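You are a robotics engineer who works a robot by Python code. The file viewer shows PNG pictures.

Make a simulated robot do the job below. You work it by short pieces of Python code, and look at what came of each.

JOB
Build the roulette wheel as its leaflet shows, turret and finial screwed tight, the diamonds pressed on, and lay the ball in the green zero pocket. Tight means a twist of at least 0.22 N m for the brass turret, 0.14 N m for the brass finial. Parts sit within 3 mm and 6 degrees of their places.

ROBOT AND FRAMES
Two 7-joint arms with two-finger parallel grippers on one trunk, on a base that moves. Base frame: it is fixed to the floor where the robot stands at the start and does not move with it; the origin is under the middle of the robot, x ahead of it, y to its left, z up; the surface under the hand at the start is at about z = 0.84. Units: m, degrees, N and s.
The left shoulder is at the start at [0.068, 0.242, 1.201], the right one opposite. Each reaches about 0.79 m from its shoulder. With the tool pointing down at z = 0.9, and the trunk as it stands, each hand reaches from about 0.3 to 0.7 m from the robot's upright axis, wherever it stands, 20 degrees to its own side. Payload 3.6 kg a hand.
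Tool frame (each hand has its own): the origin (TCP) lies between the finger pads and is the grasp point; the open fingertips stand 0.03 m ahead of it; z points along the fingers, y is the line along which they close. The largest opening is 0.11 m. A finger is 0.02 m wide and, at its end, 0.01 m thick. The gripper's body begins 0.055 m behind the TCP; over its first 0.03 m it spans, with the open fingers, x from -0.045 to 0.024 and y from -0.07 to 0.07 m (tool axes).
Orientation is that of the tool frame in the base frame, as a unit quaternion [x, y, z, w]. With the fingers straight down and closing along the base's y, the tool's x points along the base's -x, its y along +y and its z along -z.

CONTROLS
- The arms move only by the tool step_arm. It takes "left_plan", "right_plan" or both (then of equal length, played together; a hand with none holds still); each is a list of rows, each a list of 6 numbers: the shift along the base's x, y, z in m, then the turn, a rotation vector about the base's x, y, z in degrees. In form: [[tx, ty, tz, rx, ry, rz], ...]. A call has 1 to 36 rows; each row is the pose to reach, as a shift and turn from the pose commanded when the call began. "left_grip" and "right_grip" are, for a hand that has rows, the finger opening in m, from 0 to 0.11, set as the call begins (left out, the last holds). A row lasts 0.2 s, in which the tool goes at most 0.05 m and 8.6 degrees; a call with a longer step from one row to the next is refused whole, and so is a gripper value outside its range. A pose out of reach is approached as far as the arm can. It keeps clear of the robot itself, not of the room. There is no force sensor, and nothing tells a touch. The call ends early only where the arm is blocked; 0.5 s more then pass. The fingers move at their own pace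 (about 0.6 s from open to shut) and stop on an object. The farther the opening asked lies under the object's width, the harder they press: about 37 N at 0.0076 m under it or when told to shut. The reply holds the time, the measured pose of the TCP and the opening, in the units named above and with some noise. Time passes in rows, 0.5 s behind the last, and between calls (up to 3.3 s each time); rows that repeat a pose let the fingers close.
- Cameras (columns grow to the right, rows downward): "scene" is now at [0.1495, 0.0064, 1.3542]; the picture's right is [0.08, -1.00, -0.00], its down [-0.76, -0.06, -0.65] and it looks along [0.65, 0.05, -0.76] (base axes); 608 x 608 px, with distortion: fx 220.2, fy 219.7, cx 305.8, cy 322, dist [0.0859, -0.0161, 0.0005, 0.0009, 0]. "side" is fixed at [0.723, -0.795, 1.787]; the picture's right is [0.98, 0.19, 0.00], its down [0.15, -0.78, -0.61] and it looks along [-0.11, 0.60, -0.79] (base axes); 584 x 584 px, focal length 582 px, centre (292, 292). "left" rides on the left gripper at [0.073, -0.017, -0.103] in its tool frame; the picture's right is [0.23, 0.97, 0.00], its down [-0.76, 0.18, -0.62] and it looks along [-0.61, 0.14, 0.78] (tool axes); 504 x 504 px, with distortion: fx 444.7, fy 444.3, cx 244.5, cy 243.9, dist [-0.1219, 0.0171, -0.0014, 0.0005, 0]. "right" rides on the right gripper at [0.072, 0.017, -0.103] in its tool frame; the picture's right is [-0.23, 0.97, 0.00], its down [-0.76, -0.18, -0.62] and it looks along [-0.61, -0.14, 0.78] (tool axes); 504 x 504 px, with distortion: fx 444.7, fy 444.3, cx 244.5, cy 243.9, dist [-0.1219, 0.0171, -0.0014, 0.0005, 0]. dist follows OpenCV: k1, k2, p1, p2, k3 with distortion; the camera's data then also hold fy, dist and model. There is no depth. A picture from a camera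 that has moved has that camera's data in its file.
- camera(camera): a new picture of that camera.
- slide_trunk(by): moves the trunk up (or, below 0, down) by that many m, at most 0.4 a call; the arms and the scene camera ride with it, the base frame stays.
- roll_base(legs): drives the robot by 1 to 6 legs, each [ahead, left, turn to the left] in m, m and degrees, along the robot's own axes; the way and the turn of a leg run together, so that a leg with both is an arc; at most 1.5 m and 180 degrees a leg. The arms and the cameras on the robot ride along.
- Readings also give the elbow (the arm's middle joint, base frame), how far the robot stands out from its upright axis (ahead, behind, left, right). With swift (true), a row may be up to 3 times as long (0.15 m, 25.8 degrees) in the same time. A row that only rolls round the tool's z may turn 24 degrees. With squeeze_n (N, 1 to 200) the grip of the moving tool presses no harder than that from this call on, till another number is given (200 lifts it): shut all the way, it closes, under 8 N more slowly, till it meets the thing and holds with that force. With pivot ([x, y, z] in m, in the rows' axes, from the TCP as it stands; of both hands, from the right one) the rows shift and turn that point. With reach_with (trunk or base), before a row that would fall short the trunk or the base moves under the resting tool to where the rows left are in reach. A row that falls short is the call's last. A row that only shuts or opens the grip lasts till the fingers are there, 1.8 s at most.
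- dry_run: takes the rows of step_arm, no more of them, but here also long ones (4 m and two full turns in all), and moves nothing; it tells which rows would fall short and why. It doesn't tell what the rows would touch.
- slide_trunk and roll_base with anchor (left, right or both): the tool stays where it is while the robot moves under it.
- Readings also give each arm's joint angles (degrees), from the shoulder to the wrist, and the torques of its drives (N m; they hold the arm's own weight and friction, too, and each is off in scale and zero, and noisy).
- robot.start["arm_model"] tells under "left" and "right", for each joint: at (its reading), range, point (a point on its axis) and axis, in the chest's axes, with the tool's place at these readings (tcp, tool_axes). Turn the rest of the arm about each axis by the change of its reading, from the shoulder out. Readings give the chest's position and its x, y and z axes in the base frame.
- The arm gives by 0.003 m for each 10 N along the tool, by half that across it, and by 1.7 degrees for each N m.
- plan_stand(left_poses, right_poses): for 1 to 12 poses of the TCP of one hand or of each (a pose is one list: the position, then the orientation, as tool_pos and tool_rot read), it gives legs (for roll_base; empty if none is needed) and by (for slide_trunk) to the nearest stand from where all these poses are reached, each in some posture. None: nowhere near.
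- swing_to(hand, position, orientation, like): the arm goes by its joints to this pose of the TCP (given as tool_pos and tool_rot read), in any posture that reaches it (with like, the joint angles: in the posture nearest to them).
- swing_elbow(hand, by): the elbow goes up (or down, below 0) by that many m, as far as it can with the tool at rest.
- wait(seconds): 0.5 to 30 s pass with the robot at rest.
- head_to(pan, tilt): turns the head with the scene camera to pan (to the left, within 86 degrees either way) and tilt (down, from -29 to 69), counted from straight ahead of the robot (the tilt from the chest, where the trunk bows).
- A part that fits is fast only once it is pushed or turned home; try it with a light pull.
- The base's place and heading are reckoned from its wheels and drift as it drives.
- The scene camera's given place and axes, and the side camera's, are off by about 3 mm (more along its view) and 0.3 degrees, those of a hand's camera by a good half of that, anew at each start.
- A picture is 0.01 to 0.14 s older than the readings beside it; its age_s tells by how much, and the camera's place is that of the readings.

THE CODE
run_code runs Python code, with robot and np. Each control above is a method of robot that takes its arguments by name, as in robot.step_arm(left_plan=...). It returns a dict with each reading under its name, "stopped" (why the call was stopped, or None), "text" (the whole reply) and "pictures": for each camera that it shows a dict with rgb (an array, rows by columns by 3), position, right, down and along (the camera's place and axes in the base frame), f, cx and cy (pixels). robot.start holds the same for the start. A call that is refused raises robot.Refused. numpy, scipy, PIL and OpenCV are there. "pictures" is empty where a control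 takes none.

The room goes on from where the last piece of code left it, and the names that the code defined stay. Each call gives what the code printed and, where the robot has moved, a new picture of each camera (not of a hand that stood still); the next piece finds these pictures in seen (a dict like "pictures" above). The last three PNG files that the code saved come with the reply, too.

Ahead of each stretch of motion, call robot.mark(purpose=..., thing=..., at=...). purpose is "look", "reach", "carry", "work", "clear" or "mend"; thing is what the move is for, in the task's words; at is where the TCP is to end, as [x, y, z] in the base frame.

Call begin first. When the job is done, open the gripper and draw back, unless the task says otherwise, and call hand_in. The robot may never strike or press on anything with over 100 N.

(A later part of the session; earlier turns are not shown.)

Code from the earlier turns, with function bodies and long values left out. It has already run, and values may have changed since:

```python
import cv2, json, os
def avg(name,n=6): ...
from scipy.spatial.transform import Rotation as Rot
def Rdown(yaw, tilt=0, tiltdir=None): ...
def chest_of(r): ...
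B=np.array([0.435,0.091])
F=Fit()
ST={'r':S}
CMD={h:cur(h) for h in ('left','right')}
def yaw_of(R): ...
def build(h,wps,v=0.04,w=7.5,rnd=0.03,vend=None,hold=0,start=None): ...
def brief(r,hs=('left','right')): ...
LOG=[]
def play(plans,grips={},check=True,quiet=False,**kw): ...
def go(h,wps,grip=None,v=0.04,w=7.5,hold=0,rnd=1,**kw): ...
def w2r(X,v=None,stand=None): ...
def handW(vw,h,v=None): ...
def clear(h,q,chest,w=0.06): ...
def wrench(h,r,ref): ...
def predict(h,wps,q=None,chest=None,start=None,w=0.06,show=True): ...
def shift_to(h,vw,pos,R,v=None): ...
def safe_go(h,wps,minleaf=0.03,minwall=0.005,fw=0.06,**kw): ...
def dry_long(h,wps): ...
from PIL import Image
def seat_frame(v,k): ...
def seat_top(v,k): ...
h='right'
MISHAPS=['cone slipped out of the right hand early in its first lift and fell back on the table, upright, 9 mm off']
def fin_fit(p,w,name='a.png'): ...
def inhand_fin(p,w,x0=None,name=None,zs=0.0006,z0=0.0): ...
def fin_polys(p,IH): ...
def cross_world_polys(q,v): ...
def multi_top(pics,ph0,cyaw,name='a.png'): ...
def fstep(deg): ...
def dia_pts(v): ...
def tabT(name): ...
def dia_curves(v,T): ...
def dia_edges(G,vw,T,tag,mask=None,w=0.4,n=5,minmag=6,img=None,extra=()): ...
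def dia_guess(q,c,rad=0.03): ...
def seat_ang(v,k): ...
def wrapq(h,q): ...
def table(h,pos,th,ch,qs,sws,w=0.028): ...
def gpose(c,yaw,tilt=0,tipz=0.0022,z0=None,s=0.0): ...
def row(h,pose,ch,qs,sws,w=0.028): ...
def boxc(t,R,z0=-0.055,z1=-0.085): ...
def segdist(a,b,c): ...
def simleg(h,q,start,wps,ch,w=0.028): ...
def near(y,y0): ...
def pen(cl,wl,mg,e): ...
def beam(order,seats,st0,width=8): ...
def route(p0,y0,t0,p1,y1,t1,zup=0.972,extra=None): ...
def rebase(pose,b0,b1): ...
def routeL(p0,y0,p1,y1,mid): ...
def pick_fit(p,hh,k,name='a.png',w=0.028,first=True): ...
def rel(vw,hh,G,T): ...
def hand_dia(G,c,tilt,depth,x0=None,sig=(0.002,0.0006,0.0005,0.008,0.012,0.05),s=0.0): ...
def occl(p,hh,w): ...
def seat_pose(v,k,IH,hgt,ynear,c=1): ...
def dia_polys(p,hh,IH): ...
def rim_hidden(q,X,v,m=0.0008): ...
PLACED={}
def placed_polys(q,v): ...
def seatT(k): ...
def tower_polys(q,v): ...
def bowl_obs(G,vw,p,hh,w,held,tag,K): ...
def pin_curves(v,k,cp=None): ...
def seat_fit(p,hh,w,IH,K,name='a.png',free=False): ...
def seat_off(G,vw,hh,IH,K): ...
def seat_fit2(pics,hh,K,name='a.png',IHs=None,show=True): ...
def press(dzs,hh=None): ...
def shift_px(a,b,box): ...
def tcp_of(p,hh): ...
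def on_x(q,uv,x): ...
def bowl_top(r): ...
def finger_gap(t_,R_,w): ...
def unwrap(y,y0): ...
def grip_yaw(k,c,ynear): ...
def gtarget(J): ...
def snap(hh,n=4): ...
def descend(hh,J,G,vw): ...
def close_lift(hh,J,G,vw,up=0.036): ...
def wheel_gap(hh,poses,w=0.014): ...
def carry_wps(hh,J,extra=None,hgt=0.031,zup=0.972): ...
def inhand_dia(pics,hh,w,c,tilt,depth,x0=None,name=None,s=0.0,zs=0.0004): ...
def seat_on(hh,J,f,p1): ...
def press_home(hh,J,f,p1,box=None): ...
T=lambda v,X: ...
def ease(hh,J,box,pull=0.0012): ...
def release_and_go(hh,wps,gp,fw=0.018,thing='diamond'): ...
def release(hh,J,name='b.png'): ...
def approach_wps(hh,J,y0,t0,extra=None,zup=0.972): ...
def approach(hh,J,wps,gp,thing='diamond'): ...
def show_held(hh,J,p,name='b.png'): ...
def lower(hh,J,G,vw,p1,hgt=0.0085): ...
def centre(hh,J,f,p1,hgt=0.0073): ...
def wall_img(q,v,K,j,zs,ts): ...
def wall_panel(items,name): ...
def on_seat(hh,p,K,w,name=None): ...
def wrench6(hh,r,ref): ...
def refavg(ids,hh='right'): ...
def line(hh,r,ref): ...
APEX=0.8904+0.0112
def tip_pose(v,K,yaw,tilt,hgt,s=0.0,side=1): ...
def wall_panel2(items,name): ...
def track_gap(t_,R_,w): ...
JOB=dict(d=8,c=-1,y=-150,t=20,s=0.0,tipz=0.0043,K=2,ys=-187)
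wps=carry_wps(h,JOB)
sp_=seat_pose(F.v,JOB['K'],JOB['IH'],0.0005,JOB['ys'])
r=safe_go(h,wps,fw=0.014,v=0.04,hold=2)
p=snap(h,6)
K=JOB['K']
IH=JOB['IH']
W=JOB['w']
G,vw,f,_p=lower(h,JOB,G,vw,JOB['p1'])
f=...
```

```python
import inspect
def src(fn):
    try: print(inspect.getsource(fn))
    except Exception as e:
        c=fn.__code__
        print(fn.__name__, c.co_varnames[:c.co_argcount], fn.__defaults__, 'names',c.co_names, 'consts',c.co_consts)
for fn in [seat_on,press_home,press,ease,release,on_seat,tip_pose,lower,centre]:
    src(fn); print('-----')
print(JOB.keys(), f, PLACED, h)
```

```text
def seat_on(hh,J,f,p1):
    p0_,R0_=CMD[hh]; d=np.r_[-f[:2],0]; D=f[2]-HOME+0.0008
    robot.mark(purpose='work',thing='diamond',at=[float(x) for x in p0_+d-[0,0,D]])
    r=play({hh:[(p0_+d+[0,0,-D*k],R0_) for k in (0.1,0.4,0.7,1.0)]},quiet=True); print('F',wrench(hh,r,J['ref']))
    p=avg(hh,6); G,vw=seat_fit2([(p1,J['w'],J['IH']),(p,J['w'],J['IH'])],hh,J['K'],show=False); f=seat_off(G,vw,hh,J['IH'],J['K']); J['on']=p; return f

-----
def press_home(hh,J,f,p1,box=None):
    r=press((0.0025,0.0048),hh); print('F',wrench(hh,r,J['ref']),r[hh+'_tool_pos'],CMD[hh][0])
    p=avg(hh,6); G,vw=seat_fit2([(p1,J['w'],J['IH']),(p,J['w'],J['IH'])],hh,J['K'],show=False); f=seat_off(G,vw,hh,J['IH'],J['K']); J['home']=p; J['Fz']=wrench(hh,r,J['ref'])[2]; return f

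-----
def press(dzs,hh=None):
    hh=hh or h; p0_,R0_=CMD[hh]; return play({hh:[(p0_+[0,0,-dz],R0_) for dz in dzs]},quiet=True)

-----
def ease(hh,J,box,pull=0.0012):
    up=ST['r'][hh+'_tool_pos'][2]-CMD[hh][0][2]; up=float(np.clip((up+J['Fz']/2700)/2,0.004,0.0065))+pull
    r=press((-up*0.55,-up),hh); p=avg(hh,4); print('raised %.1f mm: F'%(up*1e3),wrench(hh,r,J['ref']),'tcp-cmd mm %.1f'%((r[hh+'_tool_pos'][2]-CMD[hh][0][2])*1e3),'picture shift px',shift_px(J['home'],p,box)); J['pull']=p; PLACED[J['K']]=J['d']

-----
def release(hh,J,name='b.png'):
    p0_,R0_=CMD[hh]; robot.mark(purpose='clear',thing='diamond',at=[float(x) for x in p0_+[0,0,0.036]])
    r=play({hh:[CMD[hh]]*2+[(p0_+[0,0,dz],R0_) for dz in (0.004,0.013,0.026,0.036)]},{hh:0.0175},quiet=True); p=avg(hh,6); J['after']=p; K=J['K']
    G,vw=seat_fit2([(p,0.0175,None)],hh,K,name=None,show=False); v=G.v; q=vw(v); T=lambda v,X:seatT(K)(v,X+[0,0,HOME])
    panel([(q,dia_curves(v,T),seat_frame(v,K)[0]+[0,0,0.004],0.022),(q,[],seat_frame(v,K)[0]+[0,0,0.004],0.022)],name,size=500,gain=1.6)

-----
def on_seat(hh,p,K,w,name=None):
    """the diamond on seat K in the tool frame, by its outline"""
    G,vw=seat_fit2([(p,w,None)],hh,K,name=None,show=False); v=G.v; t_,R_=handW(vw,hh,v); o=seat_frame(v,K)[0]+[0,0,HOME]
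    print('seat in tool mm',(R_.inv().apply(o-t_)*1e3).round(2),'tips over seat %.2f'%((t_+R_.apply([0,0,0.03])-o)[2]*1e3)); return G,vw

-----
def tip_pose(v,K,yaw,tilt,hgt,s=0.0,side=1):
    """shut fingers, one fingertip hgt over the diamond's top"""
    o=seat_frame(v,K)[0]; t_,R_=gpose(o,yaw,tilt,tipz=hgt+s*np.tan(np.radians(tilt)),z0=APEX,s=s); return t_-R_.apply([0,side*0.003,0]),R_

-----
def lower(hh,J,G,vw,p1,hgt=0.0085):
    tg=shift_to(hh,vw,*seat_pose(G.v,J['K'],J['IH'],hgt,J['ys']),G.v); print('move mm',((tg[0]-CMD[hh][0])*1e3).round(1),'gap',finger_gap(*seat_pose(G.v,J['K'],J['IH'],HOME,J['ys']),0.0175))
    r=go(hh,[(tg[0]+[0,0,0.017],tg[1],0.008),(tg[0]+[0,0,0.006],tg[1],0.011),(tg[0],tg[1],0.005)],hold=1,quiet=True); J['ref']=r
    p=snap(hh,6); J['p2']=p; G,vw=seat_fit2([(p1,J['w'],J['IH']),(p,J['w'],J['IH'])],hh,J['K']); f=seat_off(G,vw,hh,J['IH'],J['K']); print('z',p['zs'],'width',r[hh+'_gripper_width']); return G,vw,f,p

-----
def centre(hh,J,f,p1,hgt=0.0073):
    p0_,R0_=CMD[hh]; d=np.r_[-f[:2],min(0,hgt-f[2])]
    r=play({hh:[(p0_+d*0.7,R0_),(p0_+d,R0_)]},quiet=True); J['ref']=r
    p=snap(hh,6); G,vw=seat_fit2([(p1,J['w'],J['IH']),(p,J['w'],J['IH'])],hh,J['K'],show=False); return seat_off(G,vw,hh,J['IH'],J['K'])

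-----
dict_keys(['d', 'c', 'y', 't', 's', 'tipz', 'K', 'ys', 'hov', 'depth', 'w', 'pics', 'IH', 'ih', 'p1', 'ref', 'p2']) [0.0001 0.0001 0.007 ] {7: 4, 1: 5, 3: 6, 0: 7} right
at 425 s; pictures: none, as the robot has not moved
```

```python
f=seat_on(h,JOB,f,JOB['p1']); print(f)
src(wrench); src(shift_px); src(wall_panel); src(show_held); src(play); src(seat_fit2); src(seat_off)
```

```text
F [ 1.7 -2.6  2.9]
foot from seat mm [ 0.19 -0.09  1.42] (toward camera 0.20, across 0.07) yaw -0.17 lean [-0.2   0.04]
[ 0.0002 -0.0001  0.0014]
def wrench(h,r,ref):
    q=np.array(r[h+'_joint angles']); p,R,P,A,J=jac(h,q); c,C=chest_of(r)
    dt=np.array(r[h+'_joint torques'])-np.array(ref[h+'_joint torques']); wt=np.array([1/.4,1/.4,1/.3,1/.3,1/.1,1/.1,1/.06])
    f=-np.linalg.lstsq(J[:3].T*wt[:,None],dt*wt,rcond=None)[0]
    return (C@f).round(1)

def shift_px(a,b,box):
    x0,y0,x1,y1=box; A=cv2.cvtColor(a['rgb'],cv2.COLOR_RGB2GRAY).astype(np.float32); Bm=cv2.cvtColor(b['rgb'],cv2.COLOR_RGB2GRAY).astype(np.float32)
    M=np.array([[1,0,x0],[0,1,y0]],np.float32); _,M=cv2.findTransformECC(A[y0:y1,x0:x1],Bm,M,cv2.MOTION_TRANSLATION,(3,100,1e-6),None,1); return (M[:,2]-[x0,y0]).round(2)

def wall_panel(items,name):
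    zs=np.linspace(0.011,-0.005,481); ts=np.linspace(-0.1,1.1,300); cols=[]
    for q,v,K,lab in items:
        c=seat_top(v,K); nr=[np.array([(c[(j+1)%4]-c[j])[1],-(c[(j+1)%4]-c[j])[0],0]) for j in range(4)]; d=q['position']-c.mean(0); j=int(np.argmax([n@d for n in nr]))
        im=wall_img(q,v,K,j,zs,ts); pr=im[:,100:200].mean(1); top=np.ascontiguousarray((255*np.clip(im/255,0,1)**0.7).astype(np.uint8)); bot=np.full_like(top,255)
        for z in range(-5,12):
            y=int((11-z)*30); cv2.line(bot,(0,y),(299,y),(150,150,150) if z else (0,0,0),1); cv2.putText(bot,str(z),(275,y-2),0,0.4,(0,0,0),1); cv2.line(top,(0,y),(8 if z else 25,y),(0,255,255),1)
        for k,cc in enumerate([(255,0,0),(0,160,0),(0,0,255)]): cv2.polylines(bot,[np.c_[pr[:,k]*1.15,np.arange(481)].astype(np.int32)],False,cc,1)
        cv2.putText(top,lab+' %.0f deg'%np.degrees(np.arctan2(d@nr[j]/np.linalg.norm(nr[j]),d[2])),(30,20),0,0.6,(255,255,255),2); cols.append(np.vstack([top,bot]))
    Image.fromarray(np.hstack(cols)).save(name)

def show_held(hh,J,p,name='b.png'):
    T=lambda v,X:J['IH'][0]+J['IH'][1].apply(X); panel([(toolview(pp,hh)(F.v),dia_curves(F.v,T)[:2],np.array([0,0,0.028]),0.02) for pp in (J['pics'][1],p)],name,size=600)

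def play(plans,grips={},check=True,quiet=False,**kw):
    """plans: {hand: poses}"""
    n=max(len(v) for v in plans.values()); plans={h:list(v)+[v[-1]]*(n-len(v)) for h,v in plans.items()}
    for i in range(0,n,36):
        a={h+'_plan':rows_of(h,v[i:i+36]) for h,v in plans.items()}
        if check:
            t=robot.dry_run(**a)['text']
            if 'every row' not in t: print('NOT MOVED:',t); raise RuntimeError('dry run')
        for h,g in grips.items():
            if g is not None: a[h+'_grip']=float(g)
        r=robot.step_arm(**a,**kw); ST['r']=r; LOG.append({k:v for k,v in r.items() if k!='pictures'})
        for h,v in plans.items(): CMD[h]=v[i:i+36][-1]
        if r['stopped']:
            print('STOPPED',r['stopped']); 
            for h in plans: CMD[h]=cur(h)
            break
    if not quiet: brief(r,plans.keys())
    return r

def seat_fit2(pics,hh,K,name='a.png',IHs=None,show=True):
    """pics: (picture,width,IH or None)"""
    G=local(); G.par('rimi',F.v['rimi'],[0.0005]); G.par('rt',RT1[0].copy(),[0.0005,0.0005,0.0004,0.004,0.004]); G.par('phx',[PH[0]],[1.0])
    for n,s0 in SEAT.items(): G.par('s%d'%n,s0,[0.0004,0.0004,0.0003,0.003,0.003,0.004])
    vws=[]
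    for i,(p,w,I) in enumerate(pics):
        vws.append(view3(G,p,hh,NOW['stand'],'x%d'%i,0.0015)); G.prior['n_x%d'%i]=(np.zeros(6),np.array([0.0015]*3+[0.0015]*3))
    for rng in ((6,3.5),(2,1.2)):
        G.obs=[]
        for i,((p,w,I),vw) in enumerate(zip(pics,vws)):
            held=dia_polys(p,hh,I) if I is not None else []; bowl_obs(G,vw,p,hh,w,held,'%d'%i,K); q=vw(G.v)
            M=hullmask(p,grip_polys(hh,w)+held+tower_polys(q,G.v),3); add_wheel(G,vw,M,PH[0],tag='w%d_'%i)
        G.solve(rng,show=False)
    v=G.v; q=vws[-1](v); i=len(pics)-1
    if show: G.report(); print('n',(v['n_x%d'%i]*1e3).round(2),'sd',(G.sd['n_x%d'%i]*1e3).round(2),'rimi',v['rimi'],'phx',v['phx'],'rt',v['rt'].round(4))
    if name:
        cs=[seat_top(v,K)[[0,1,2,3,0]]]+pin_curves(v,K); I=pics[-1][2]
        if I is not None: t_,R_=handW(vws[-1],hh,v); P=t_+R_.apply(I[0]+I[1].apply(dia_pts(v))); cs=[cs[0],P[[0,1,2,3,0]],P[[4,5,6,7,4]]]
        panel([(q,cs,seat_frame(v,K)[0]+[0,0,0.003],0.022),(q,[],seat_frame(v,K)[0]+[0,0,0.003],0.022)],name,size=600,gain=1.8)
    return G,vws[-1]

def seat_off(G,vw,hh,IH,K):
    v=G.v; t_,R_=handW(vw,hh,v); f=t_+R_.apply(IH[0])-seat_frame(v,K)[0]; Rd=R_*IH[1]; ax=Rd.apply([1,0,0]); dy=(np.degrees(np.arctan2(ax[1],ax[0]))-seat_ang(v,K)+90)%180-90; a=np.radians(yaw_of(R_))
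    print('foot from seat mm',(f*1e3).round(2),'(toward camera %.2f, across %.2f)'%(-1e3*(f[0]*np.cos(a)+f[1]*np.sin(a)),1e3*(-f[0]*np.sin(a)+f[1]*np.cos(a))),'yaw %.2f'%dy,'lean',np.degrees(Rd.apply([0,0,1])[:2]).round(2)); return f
at 426 s; pictures: scene, right, side, a.png
```

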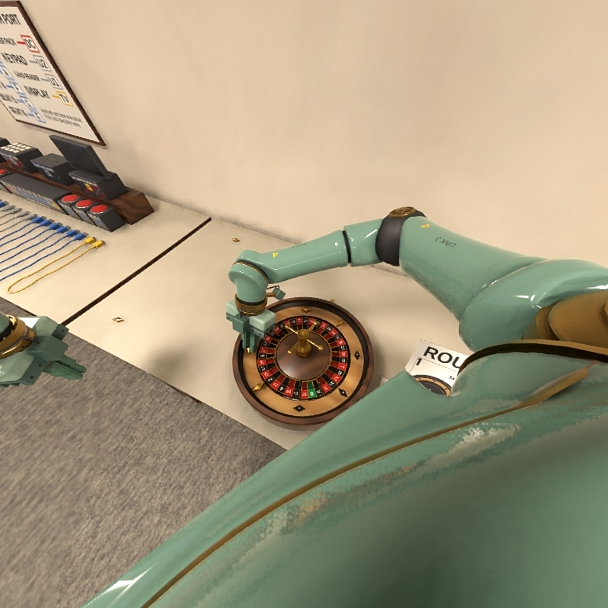

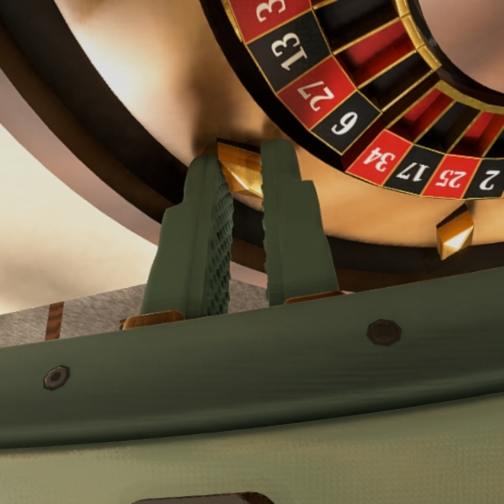

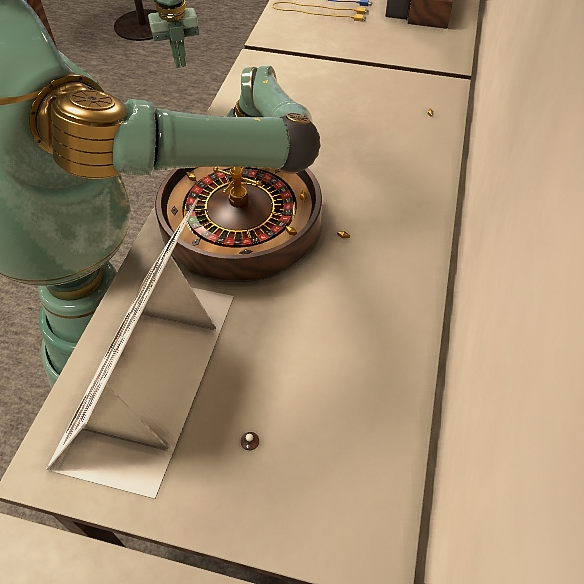

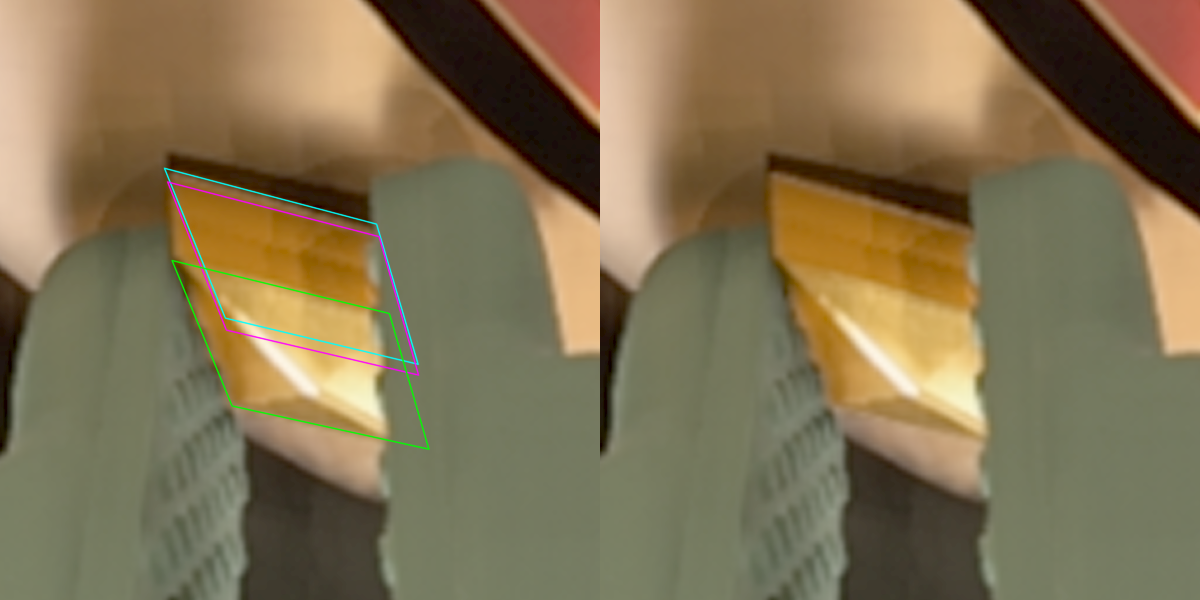

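```python
f=press_home(h,JOB,f,JOB['p1']); print(f, JOB['Fz'])
show_held(h,JOB,JOB['home'])
```

```text
F [ 1.9 -3.4 13.3] [0.4025, 0.2237, 0.9246] [0.4009 0.2225 0.919 ]
foot from seat mm [0.2  0.12 1.04] (toward camera 0.18, across -0.14) yaw -0.00 lean [ 0.11 -0.25]
[0.0002 0.0001 0.001 ] 13.3
at 427 s; pictures: scene, side, a.png, b.png
```

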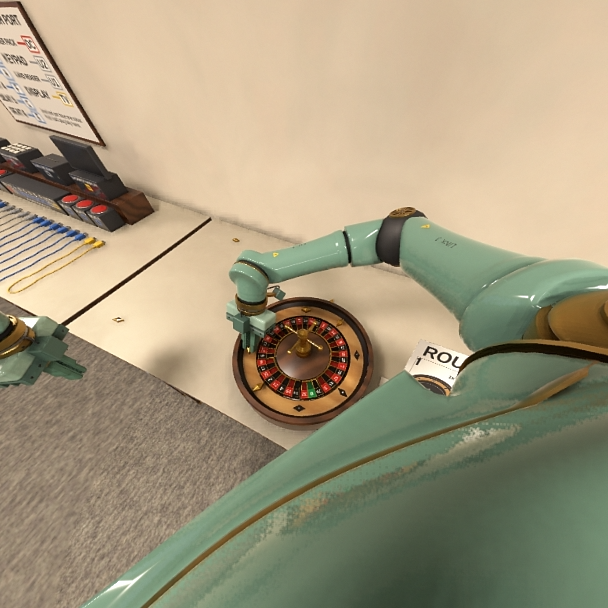

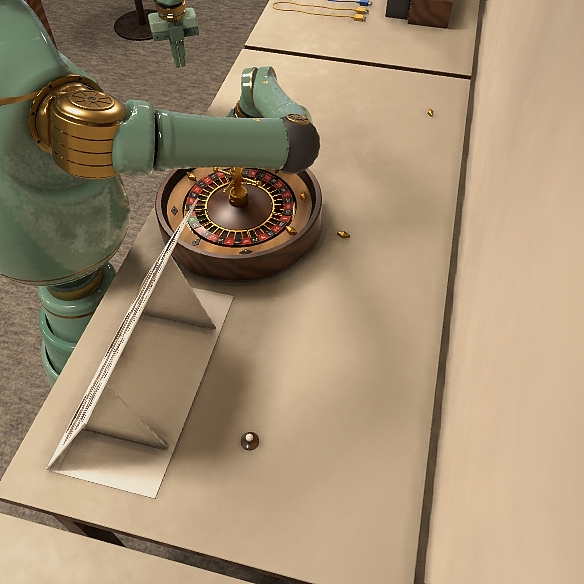

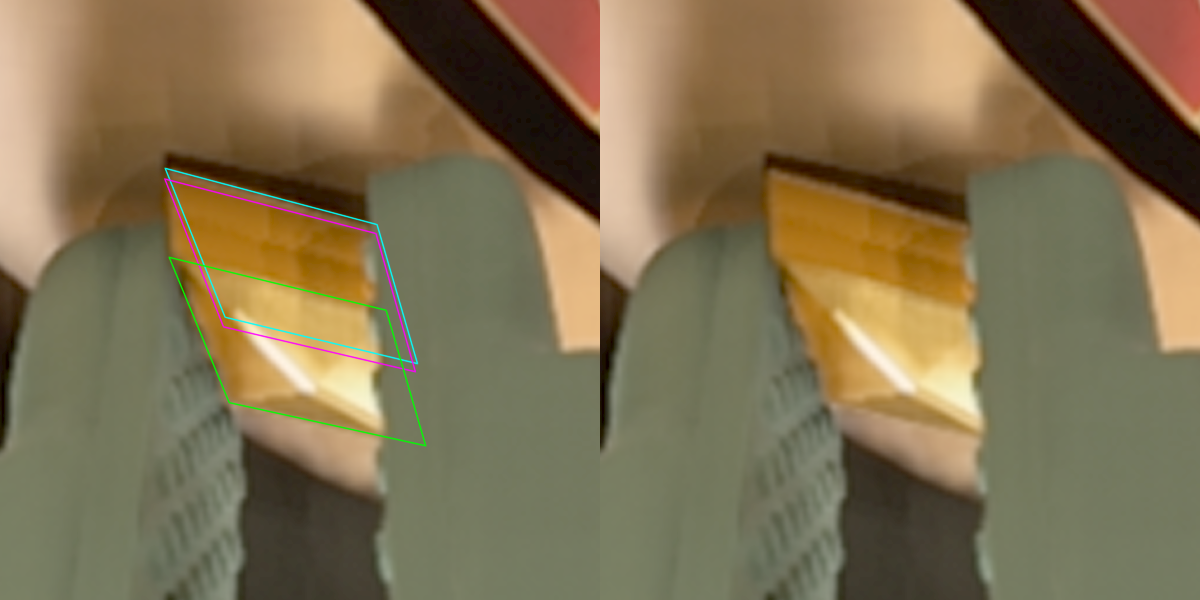

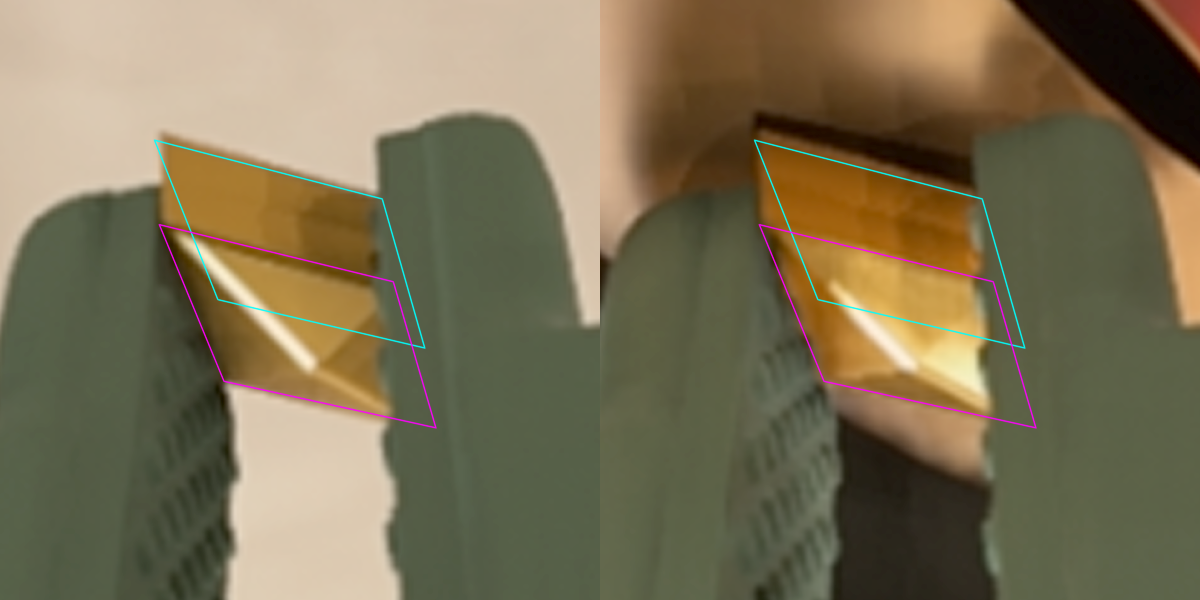

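```python
BOX=(235,20,400,135)
ease(h,JOB,BOX,pull=0.0013)
def chain(hh,J,keys,ws=None):
    ps=[(J['p1'],J['w'],J['IH'])]+[(J[k],(ws or {}).get(k,J['w']),J['IH']) for k in keys]
    G,vw=seat_fit2(ps,hh,J['K'],name=None,show=False); return G
for k in ('on','home','pull'):
    G,vw=seat_fit2([(JOB['p1'],JOB['w'],JOB['IH']),(JOB[k],JOB['w'],JOB['IH'])],h,2,name=None,show=False); print(k,end=' '); seat_off(G,vw,h,JOB['IH'],2)
def crop2(ps,box,name,z=8):
    x0,y0,x1,y1=box; ims=[cv2.resize(p['rgb'][y0:y1,x0:x1],None,fx=z,fy=z,interpolation=cv2.INTER_CUBIC) for p in ps]
    im=np.hstack(ims); Image.fromarray((255*(np.clip(im,0,255)/255)**0.7).astype(np.uint8)).save(name)
crop2([JOB['on'],JOB['home'],JOB['pull']],(205,125,275,205),'a.png',7)
```

```text
raised 6.6 mm: F [ 2.1 -1.2 -0.1] tcp-cmd mm -1.0 picture shift px [-0.36 -0.31]
on foot from seat mm [ 0.14 -0.27  1.55] (toward camera 0.17, across 0.25) yaw -0.18 lean [-0.2   0.05]
home foot from seat mm [ 0.34 -0.26  1.36] (toward camera 0.37, across 0.21) yaw 0.00 lean [ 0.1  -0.26]
pull foot from seat mm [ 0.41 -0.4   1.59] (toward camera 0.46, across 0.34) yaw -0.05 lean [-0.13 -0.15]
at 428 s; pictures: scene, side, a.png
```

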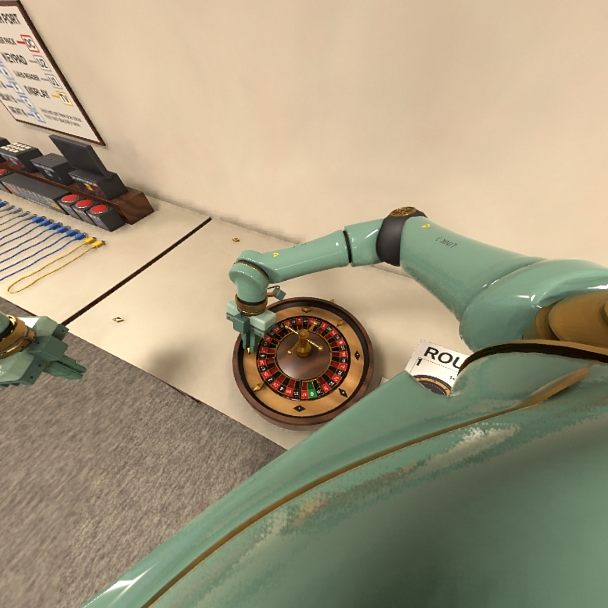

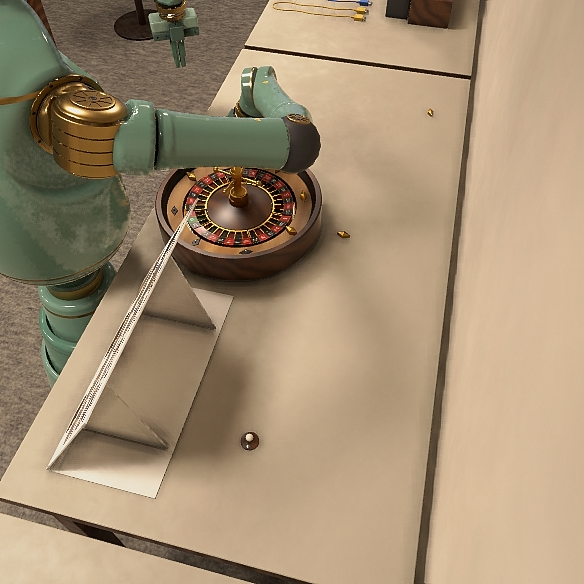

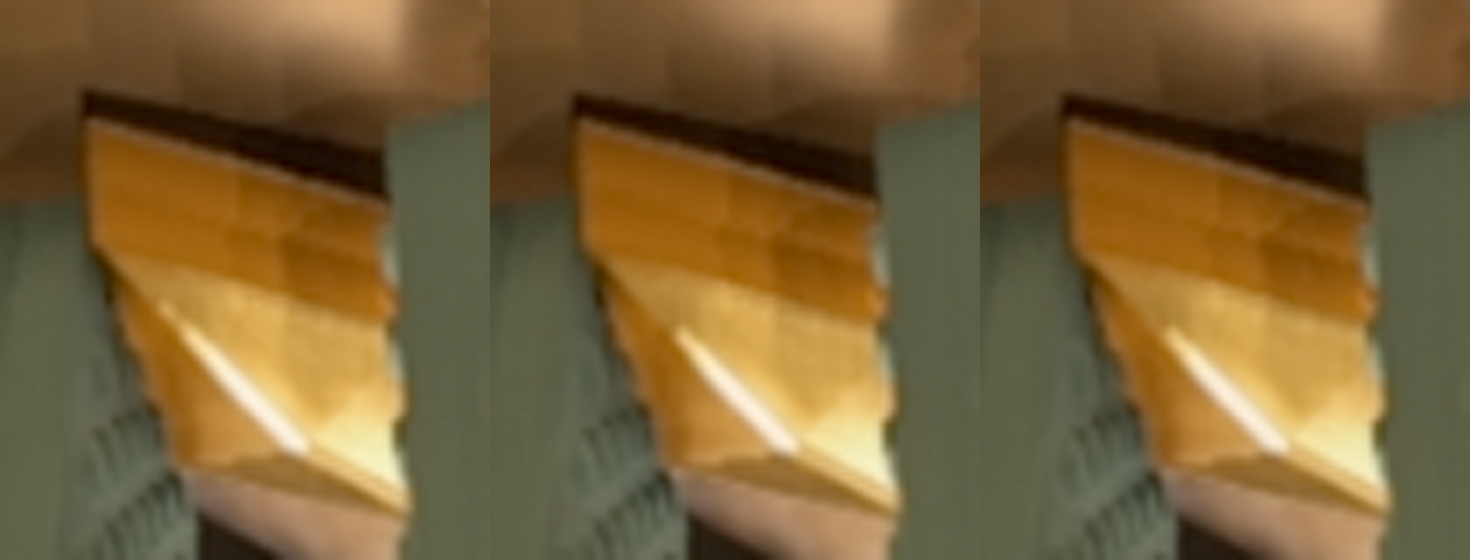

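```python
r=press((-0.0008,),h); p=avg(h,6); JOB['pull2']=p; JOB['rp2']=r
print('F',wrench(h,r,JOB['ref']),'tcp-cmd',((np.array(r[h+'_tool_pos'])-CMD[h][0])*1e3).round(1),'shift',shift_px(JOB['home'],p,BOX))
G,vw=seat_fit2([(JOB['p1'],JOB['w'],JOB['IH']),(p,JOB['w'],JOB['IH'])],h,2,name=None,show=False); seat_off(G,vw,h,JOB['IH'],2)
crop2([JOB['home'],JOB['pull'],p],(205,125,275,205),'a.png',7)
```

```text
F [ 0.2 -0.3 -0.8] tcp-cmd [2.  1.2 0.2] shift [-0.04 -3.88]
foot from seat mm [ 0.1  -0.13  3.03] (toward camera 0.11, across 0.12) yaw 0.12 lean [-0.05 -0.18]
at 428 s; pictures: scene, side, a.png
```

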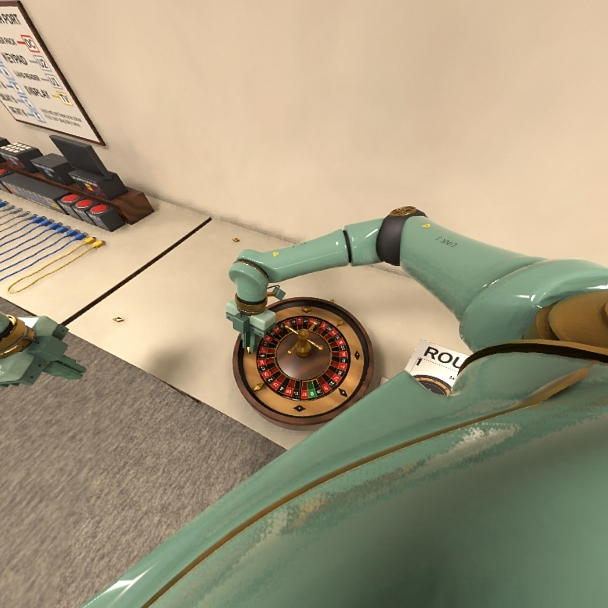

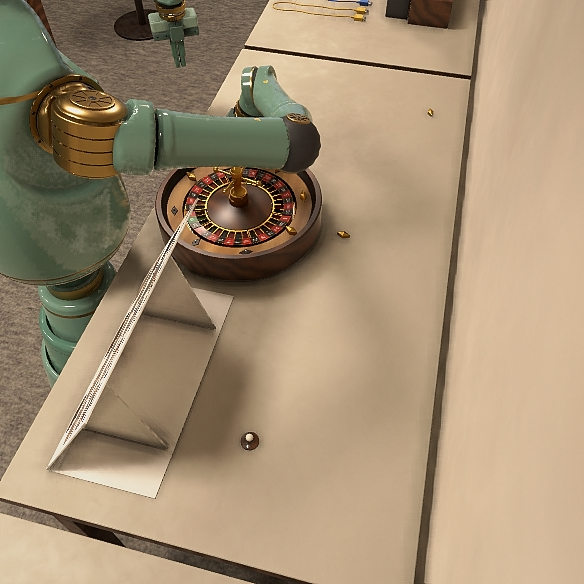

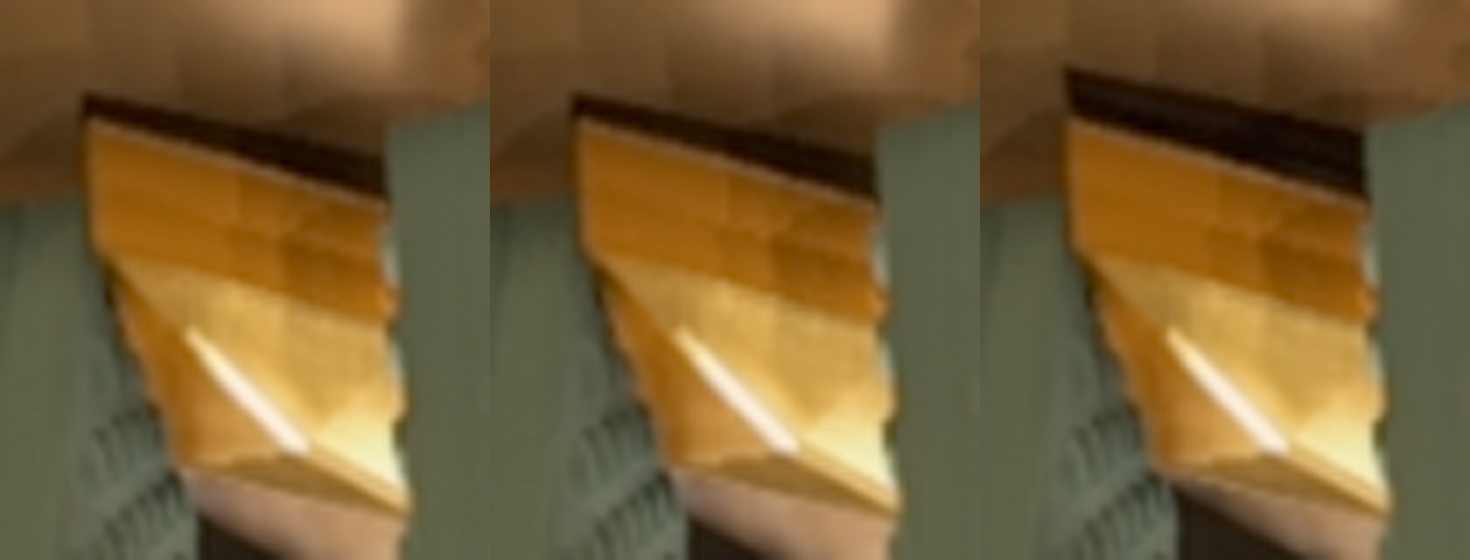

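```python
MISHAPS.append('test pull lifted the diamond on seat 2 by 1.5 mm on its pin after a 13 N press')
print(list(LOG[-1].keys()))
ref=None
for i,r in enumerate(LOG[-95:]):
    p=np.array(r['right_tool_pos']); 
    rad=np.hypot(*(p[:2]-B[:2])) if 'B' in globals() else 0
    if rad<0.2 and p[2]<0.945:
        if ref is None: ref=r
        an=np.degrees(np.arctan2(p[1]-B[1],p[0]-B[0]))%360
        print(len(LOG)-95+i,'t %.1f'%r.get('time',0),'seat %.1f'%((an-19.15)/45),p,'w',r['right_gripper_width'],'F',wrench('right',r,ref),r['stopped'])
    else:
        if ref is not None: print()
        ref=None
```

```text
['stopped', 'text', 't', 'left_tool_pos', 'left_tool_rot', 'left_gripper_width', 'left_joint angles', 'left_joint torques', 'left_elbow', 'right_tool_pos', 'right_tool_rot', 'right_gripper_width', 'right_joint angles', 'right_joint torques', 'right_elbow', "right joints allow a turn about the tool's z of", 'trunk travel left (down, up)', 'robot x, y, heading', 'stands out', 'chest position', 'chest axes', 'head pan, tilt']
169 t 0.0 seat 7.0 [0.5665 0.029  0.9266] w 0.0127 F [0. 0. 0.] None
170 t 0.0 seat 7.0 [0.566  0.0288 0.9238] w 0.0127 F [0.2 1.2 0.4] None
171 t 0.0 seat 7.0 [0.5663 0.0287 0.9239] w 0.0127 F [ 1.6 -0.5  9.1] None
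172 t 0.0 seat 7.0 [0.5663 0.0287 0.9238] w 0.0126 F [ 0.  -0.5 17.6] None
173 t 0.0 seat 7.0 [0.565  0.03   0.9224] w 0.0128 F [ 1.1 -1.8 27.1] None
174 t 0.0 seat 7.0 [0.5651 0.0301 0.9223] w 0.0127 F [ 1.9  2.1 -2.6] None
175 t 0.0 seat 7.0 [0.5656 0.0287 0.9274] w 0.0127 F [ 1.6  1.3 -2. ] None
176 t 0.0 seat 7.0 [0.566  0.0287 0.9246] w 0.0127 F [1.1 3.2 0.3] None
177 t 0.0 seat 7.0 [0.5652 0.0288 0.9237] w 0.0127 F [1.2 3.7 1.7] None
178 t 0.0 seat 7.0 [0.5652 0.0288 0.9235] w 0.0127 F [1.4 4.  0.8] None
179 t 0.0 seat 7.0 [0.5661 0.0279 0.9224] w 0.0127 F [-1.   3.1  3.8] None
180 t 0.0 seat 7.0 [0.566  0.0281 0.9223] w 0.0127 F [0.5 0.8 2.4] None

187 t 0.0 seat 1.0 [0.4981 0.2168 0.9326] w 0.0124 F [0. 0. 0.] None
188 t 0.0 seat 1.0 [0.4993 0.2171 0.9238] w 0.0125 F [-2.8  1.7  1.2] None
189 t 0.0 seat 1.0 [0.4992 0.2169 0.9236] w 0.0124 F [-3.8 -0.  12.7] None
190 t 0.0 seat 1.0 [0.4992 0.2171 0.9237] w 0.0124 F [-3.9 -0.1  0.4] None
191 t 0.0 seat 1.0 [0.4993 0.217  0.9237] w 0.0134 F [-2.2  2.5 -3.6] None
192 t 0.0 seat 1.0 [0.5004 0.216  0.926 ] w 0.0172 F [ 0.3 -0.2 -0. ] None

198 t 0.0 seat 3.0 [0.3068 0.1562 0.9289] w 0.0126 F [0. 0. 0.] None
199 t 0.0 seat 3.0 [0.3063 0.1554 0.9243] w 0.0126 F [-0.3  2.4  0.2] None
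200 t 0.0 seat 3.0 [0.3067 0.1557 0.9239] w 0.0126 F [ 1.3  0.5 14.3] None
201 t 0.0 seat 3.0 [0.3068 0.1557 0.9239] w 0.0126 F [-2.   2.8 -6. ] None

208 t 0.0 seat 0.0 [0.568  0.1382 0.9321] w 0.0129 F [0. 0. 0.] None
209 t 0.0 seat 0.0 [0.5681 0.1405 0.9327] w 0.0129 F [-0.5  0.2 -1.3] None
210 t 0.0 seat 0.0 [0.5693 0.1412 0.9254] w 0.0129 F [-0.7 -0.5  2.6] None
211 t 0.0 seat 0.0 [0.5692 0.1412 0.9251] w 0.0128 F [-0.4 -2.2 15.5] None
212 t 0.0 seat 0.0 [0.5692 0.1407 0.9264] w 0.0129 F [-0.8  1.2 -0.8] None

214 t 0.0 seat 0.0 [0.5677 0.1409 0.9273] w 0.0174 F [0. 0. 0.] None
215 t 0.0 seat 0.0 [0.5677 0.141  0.9272] w 0.0171 F [ 0.1 -2.1  5.8] None
216 t 0.0 seat 0.0 [0.5686 0.1402 0.9372] w 0.0177 F [ 1.6  2.  -6.7] None
217 t 0.0 seat -0.0 [0.5698 0.1372 0.9339] w 0.0001 F [ 1.4  1.5 -5.6] None
218 t 0.0 seat 0.0 [0.5679 0.1378 0.9342] w 0.0001 F [ 1.3 -0.   1.1] None
219 t 0.0 seat 0.0 [0.5678 0.1378 0.934 ] w 0.0001 F [ 3.6 -2.4 12.6] None
220 t 0.0 seat 0.0 [0.5676 0.1378 0.9338] w 0.0001 F [ 5.  -4.6 29.6] None

227 t 0.0 seat 1.9 [0.3998 0.2237 0.9326] w 0.0126 F [0. 0. 0.] None
228 t 0.0 seat 1.9 [0.401  0.2238 0.93  ] w 0.0126 F [-0.3  0.4 -0.5] None
229 t 0.0 seat 1.9 [0.4021 0.224  0.9245] w 0.0126 F [ 1.3 -2.2  2.4] None
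230 t 0.0 seat 1.9 [0.4025 0.2237 0.9246] w 0.0125 F [ 1.5 -3.1 12.8] None
231 t 0.0 seat 1.9 [0.4024 0.2238 0.9246] w 0.0125 F [ 1.7 -0.9 -0.6] None
232 t 0.0 seat 1.9 [0.4029 0.2237 0.9266] w 0.0125 F [-0.1  0.1 -1.3] None
at 428 s; pictures: none, as the robot has not moved
```

```python
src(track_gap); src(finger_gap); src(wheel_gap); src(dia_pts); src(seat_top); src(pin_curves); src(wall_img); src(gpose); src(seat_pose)
G,vw=seat_fit2([(JOB['p1'],JOB['w'],JOB['IH']),(JOB['home'],JOB['w'],JOB['IH'])],h,2,name=None,show=False)
t_,R_=handW(vw,h,G.v)
for w in (0.0126,0.0145,0.0165,0.0175): print(w,track_gap(t_,R_,w),finger_gap(t_,R_,w))
print(JOB['IH'][0],JOB['IH'][1].as_rotvec(degrees=True),F.v['dm'],APEX)
for sy in (-1,1):
    for x in (-0.01,0.01):
        for y in (0.0063,0.0163):
            P=t_+R_.apply([x,sy*y,0.03]); print(sy,x,y,'r %.4f z %.4f'%(np.hypot(*(P[:2]-B[:2])),P[2]))
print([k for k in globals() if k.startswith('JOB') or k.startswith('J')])
```

```text
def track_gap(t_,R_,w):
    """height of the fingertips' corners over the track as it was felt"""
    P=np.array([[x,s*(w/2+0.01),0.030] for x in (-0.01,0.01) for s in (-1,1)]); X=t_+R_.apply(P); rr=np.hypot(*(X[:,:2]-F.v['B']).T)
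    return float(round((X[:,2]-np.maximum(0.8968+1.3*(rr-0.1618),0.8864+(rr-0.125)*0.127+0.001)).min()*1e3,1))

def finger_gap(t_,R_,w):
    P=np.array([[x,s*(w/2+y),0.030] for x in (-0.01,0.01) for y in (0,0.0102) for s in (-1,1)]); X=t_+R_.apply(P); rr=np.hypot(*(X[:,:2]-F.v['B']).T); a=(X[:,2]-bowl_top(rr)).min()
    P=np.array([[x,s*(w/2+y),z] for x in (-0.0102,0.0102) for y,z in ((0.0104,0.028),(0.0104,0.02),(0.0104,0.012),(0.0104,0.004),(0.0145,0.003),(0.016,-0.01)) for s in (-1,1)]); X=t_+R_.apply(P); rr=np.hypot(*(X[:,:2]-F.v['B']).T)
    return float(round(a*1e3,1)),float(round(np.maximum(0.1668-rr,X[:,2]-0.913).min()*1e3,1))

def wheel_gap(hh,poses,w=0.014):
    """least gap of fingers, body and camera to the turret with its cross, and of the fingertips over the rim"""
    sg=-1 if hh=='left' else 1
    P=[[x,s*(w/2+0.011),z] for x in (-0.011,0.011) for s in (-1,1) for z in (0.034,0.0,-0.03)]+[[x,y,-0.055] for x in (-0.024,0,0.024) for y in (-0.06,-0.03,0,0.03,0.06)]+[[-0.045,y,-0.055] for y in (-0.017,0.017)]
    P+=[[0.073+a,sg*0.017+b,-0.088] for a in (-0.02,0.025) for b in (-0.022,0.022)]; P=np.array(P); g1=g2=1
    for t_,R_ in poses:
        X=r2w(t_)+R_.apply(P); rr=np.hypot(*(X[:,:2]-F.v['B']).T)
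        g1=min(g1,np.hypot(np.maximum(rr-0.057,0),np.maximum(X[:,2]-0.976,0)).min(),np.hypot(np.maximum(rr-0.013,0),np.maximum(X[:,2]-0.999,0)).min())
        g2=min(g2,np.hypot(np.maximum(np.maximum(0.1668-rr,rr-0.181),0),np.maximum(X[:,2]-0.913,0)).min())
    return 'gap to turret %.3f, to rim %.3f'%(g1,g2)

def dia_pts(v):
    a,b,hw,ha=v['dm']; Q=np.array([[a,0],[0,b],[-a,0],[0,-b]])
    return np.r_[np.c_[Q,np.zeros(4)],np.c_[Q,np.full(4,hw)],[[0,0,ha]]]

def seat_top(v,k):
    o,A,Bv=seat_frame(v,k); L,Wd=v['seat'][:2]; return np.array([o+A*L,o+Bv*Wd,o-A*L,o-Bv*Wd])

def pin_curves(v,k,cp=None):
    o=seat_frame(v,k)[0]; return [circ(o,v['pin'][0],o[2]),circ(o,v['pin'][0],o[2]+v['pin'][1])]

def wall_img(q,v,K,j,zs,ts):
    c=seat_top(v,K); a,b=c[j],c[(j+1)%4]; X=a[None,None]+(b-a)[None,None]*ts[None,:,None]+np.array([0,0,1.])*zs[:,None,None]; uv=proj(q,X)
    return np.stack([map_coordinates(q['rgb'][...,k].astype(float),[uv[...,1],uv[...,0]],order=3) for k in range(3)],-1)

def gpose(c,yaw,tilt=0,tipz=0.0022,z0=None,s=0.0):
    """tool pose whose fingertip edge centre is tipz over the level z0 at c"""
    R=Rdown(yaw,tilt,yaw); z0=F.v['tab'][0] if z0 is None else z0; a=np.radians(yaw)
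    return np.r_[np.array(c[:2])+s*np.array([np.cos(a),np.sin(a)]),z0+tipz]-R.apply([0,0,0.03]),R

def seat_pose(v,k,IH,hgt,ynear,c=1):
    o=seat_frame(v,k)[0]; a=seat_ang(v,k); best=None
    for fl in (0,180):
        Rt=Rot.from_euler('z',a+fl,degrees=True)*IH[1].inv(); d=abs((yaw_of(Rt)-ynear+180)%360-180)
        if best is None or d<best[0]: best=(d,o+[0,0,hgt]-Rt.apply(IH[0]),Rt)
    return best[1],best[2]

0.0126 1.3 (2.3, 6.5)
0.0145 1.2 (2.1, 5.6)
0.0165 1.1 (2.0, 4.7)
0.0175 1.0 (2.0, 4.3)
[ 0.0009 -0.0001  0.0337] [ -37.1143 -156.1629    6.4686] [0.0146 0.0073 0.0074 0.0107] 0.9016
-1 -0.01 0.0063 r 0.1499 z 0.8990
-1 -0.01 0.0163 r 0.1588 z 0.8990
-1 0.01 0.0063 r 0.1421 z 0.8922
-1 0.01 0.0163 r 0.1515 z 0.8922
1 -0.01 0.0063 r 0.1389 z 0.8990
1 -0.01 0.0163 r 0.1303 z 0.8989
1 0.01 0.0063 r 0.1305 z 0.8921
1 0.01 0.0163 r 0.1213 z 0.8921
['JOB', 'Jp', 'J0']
at 428 s; pictures: none, as the robot has not moved
```

```python
for i in (171,189,200,211,216,217,218,219,220,221,222,230):
    r=LOG[i]; R_=Rot.from_quat(r['right_tool_rot']); z=R_.apply([0,0,1]); tip=np.array(r['right_tool_pos'])+R_.apply([0,0,0.03])
    print(i,r['t'],'yaw %.0f tilt %.1f'%(yaw_of(R_),np.degrees(np.arccos(-z[2]))),'tip',tip.round(4),np.round(r['right_joint angles']),r['robot x, y, heading'])
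for K in range(8): print(K,seat_frame(F.v,K)[0].round(4))
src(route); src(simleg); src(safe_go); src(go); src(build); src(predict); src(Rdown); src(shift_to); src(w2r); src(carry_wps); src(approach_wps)
```

```text
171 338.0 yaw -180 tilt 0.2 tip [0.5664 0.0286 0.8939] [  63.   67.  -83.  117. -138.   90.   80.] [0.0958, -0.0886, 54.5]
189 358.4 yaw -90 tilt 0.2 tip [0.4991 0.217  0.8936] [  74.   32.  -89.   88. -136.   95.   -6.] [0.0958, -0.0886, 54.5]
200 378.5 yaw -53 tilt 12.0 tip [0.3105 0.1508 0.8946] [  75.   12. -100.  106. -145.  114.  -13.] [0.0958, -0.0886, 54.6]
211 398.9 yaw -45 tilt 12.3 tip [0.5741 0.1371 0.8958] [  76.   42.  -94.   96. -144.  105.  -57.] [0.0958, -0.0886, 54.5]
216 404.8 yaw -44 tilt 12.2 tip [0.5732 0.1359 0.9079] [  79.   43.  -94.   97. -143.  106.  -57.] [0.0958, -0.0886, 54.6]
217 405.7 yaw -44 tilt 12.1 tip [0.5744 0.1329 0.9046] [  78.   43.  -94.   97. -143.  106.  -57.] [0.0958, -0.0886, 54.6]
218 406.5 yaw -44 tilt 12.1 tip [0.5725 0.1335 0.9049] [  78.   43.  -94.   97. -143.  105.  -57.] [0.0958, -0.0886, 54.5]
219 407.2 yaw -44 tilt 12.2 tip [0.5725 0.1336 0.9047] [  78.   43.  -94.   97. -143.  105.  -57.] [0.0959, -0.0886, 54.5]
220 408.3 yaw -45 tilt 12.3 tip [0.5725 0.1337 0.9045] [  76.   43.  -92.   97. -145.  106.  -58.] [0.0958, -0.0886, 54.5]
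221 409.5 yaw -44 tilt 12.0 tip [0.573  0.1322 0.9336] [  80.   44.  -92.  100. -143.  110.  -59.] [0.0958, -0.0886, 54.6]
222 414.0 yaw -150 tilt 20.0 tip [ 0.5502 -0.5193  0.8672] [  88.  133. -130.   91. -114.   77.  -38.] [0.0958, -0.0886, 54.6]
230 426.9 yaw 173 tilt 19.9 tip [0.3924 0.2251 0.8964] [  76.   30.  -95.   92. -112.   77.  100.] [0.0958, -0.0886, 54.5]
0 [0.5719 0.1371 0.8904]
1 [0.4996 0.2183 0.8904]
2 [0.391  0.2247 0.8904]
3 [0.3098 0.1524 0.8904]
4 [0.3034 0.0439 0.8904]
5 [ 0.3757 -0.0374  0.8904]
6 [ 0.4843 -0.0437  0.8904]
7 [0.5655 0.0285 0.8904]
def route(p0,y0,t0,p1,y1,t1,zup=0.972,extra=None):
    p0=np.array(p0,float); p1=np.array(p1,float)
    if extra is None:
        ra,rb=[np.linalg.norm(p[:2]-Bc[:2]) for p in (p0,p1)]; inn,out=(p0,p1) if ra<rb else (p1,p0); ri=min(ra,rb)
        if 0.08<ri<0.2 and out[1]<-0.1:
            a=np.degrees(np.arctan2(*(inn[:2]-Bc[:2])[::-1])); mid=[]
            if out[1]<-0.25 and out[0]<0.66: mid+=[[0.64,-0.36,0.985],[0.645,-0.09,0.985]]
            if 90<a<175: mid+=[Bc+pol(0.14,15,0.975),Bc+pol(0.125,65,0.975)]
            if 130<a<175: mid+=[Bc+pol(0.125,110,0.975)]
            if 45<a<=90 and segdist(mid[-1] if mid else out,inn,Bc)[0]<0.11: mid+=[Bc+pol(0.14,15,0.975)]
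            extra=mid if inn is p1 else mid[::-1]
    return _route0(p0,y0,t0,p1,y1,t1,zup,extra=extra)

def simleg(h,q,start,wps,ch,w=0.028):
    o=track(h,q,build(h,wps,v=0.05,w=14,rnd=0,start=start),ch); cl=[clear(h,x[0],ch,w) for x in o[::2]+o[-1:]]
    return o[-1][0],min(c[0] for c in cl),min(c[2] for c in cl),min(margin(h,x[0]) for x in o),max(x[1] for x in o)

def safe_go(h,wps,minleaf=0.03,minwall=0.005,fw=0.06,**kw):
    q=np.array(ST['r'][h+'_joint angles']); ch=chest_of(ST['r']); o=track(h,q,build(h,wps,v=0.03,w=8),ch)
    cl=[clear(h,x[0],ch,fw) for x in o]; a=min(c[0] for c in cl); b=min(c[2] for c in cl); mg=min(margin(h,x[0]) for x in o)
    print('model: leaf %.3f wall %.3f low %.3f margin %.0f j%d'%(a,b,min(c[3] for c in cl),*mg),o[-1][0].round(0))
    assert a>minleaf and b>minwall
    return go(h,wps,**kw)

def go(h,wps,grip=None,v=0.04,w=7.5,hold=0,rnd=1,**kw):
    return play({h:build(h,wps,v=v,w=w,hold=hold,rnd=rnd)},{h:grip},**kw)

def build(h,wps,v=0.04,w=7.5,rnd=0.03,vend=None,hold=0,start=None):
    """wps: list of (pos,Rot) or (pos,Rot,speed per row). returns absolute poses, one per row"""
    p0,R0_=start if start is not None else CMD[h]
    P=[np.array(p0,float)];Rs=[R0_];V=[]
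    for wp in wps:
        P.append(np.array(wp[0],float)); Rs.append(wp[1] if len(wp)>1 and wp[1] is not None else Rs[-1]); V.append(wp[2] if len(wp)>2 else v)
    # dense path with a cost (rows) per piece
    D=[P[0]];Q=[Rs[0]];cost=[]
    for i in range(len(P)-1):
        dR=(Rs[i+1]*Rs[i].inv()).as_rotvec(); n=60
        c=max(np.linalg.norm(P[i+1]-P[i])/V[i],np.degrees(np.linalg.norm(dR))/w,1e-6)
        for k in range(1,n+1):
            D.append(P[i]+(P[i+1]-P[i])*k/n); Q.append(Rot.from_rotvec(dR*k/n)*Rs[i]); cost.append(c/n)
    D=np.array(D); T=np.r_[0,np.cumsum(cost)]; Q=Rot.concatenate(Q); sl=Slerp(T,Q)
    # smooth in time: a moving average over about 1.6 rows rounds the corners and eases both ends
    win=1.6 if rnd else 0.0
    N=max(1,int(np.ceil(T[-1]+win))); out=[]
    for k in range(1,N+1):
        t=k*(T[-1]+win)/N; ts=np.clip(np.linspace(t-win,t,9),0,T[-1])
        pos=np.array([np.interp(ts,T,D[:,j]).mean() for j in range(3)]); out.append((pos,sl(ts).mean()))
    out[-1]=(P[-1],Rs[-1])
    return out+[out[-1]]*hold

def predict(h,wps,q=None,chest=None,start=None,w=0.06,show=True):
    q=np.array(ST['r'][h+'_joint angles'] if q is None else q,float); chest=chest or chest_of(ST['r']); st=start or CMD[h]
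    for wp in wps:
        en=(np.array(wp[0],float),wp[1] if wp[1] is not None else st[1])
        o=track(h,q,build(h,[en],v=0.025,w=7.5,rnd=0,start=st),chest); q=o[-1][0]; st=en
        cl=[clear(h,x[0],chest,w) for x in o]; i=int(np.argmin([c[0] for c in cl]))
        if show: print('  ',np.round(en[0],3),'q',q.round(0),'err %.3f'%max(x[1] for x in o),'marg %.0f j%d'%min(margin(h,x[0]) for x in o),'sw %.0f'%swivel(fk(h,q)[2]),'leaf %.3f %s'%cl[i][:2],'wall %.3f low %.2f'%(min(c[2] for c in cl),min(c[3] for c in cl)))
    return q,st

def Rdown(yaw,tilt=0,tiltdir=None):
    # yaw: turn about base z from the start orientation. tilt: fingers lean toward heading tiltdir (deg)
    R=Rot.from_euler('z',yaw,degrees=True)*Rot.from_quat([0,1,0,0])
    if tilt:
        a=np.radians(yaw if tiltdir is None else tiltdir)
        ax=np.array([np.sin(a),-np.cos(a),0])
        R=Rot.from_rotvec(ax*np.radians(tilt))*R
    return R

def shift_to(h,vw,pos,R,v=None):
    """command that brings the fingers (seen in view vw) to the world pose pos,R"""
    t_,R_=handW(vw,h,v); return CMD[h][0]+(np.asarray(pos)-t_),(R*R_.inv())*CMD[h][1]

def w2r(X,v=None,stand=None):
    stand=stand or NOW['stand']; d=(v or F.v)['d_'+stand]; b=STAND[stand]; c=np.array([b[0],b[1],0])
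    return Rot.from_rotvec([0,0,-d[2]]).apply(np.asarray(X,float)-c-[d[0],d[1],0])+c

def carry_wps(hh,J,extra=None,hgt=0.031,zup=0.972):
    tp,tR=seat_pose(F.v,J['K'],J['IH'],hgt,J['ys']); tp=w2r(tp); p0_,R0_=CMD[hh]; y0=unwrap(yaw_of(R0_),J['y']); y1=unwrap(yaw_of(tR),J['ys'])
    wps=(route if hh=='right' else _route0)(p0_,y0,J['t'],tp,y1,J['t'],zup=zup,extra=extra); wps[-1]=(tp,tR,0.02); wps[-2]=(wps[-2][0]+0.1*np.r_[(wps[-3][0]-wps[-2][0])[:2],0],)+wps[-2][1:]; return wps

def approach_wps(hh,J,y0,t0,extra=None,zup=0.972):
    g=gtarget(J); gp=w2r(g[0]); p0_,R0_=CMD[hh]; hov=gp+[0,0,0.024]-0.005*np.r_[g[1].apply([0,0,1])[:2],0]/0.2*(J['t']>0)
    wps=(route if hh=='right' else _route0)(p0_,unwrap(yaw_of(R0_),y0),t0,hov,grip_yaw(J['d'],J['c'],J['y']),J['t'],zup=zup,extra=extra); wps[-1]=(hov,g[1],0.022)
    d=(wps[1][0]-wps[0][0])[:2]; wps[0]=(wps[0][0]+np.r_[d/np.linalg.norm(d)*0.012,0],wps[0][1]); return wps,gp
at 428 s; pictures: none, as the robot has not moved
```

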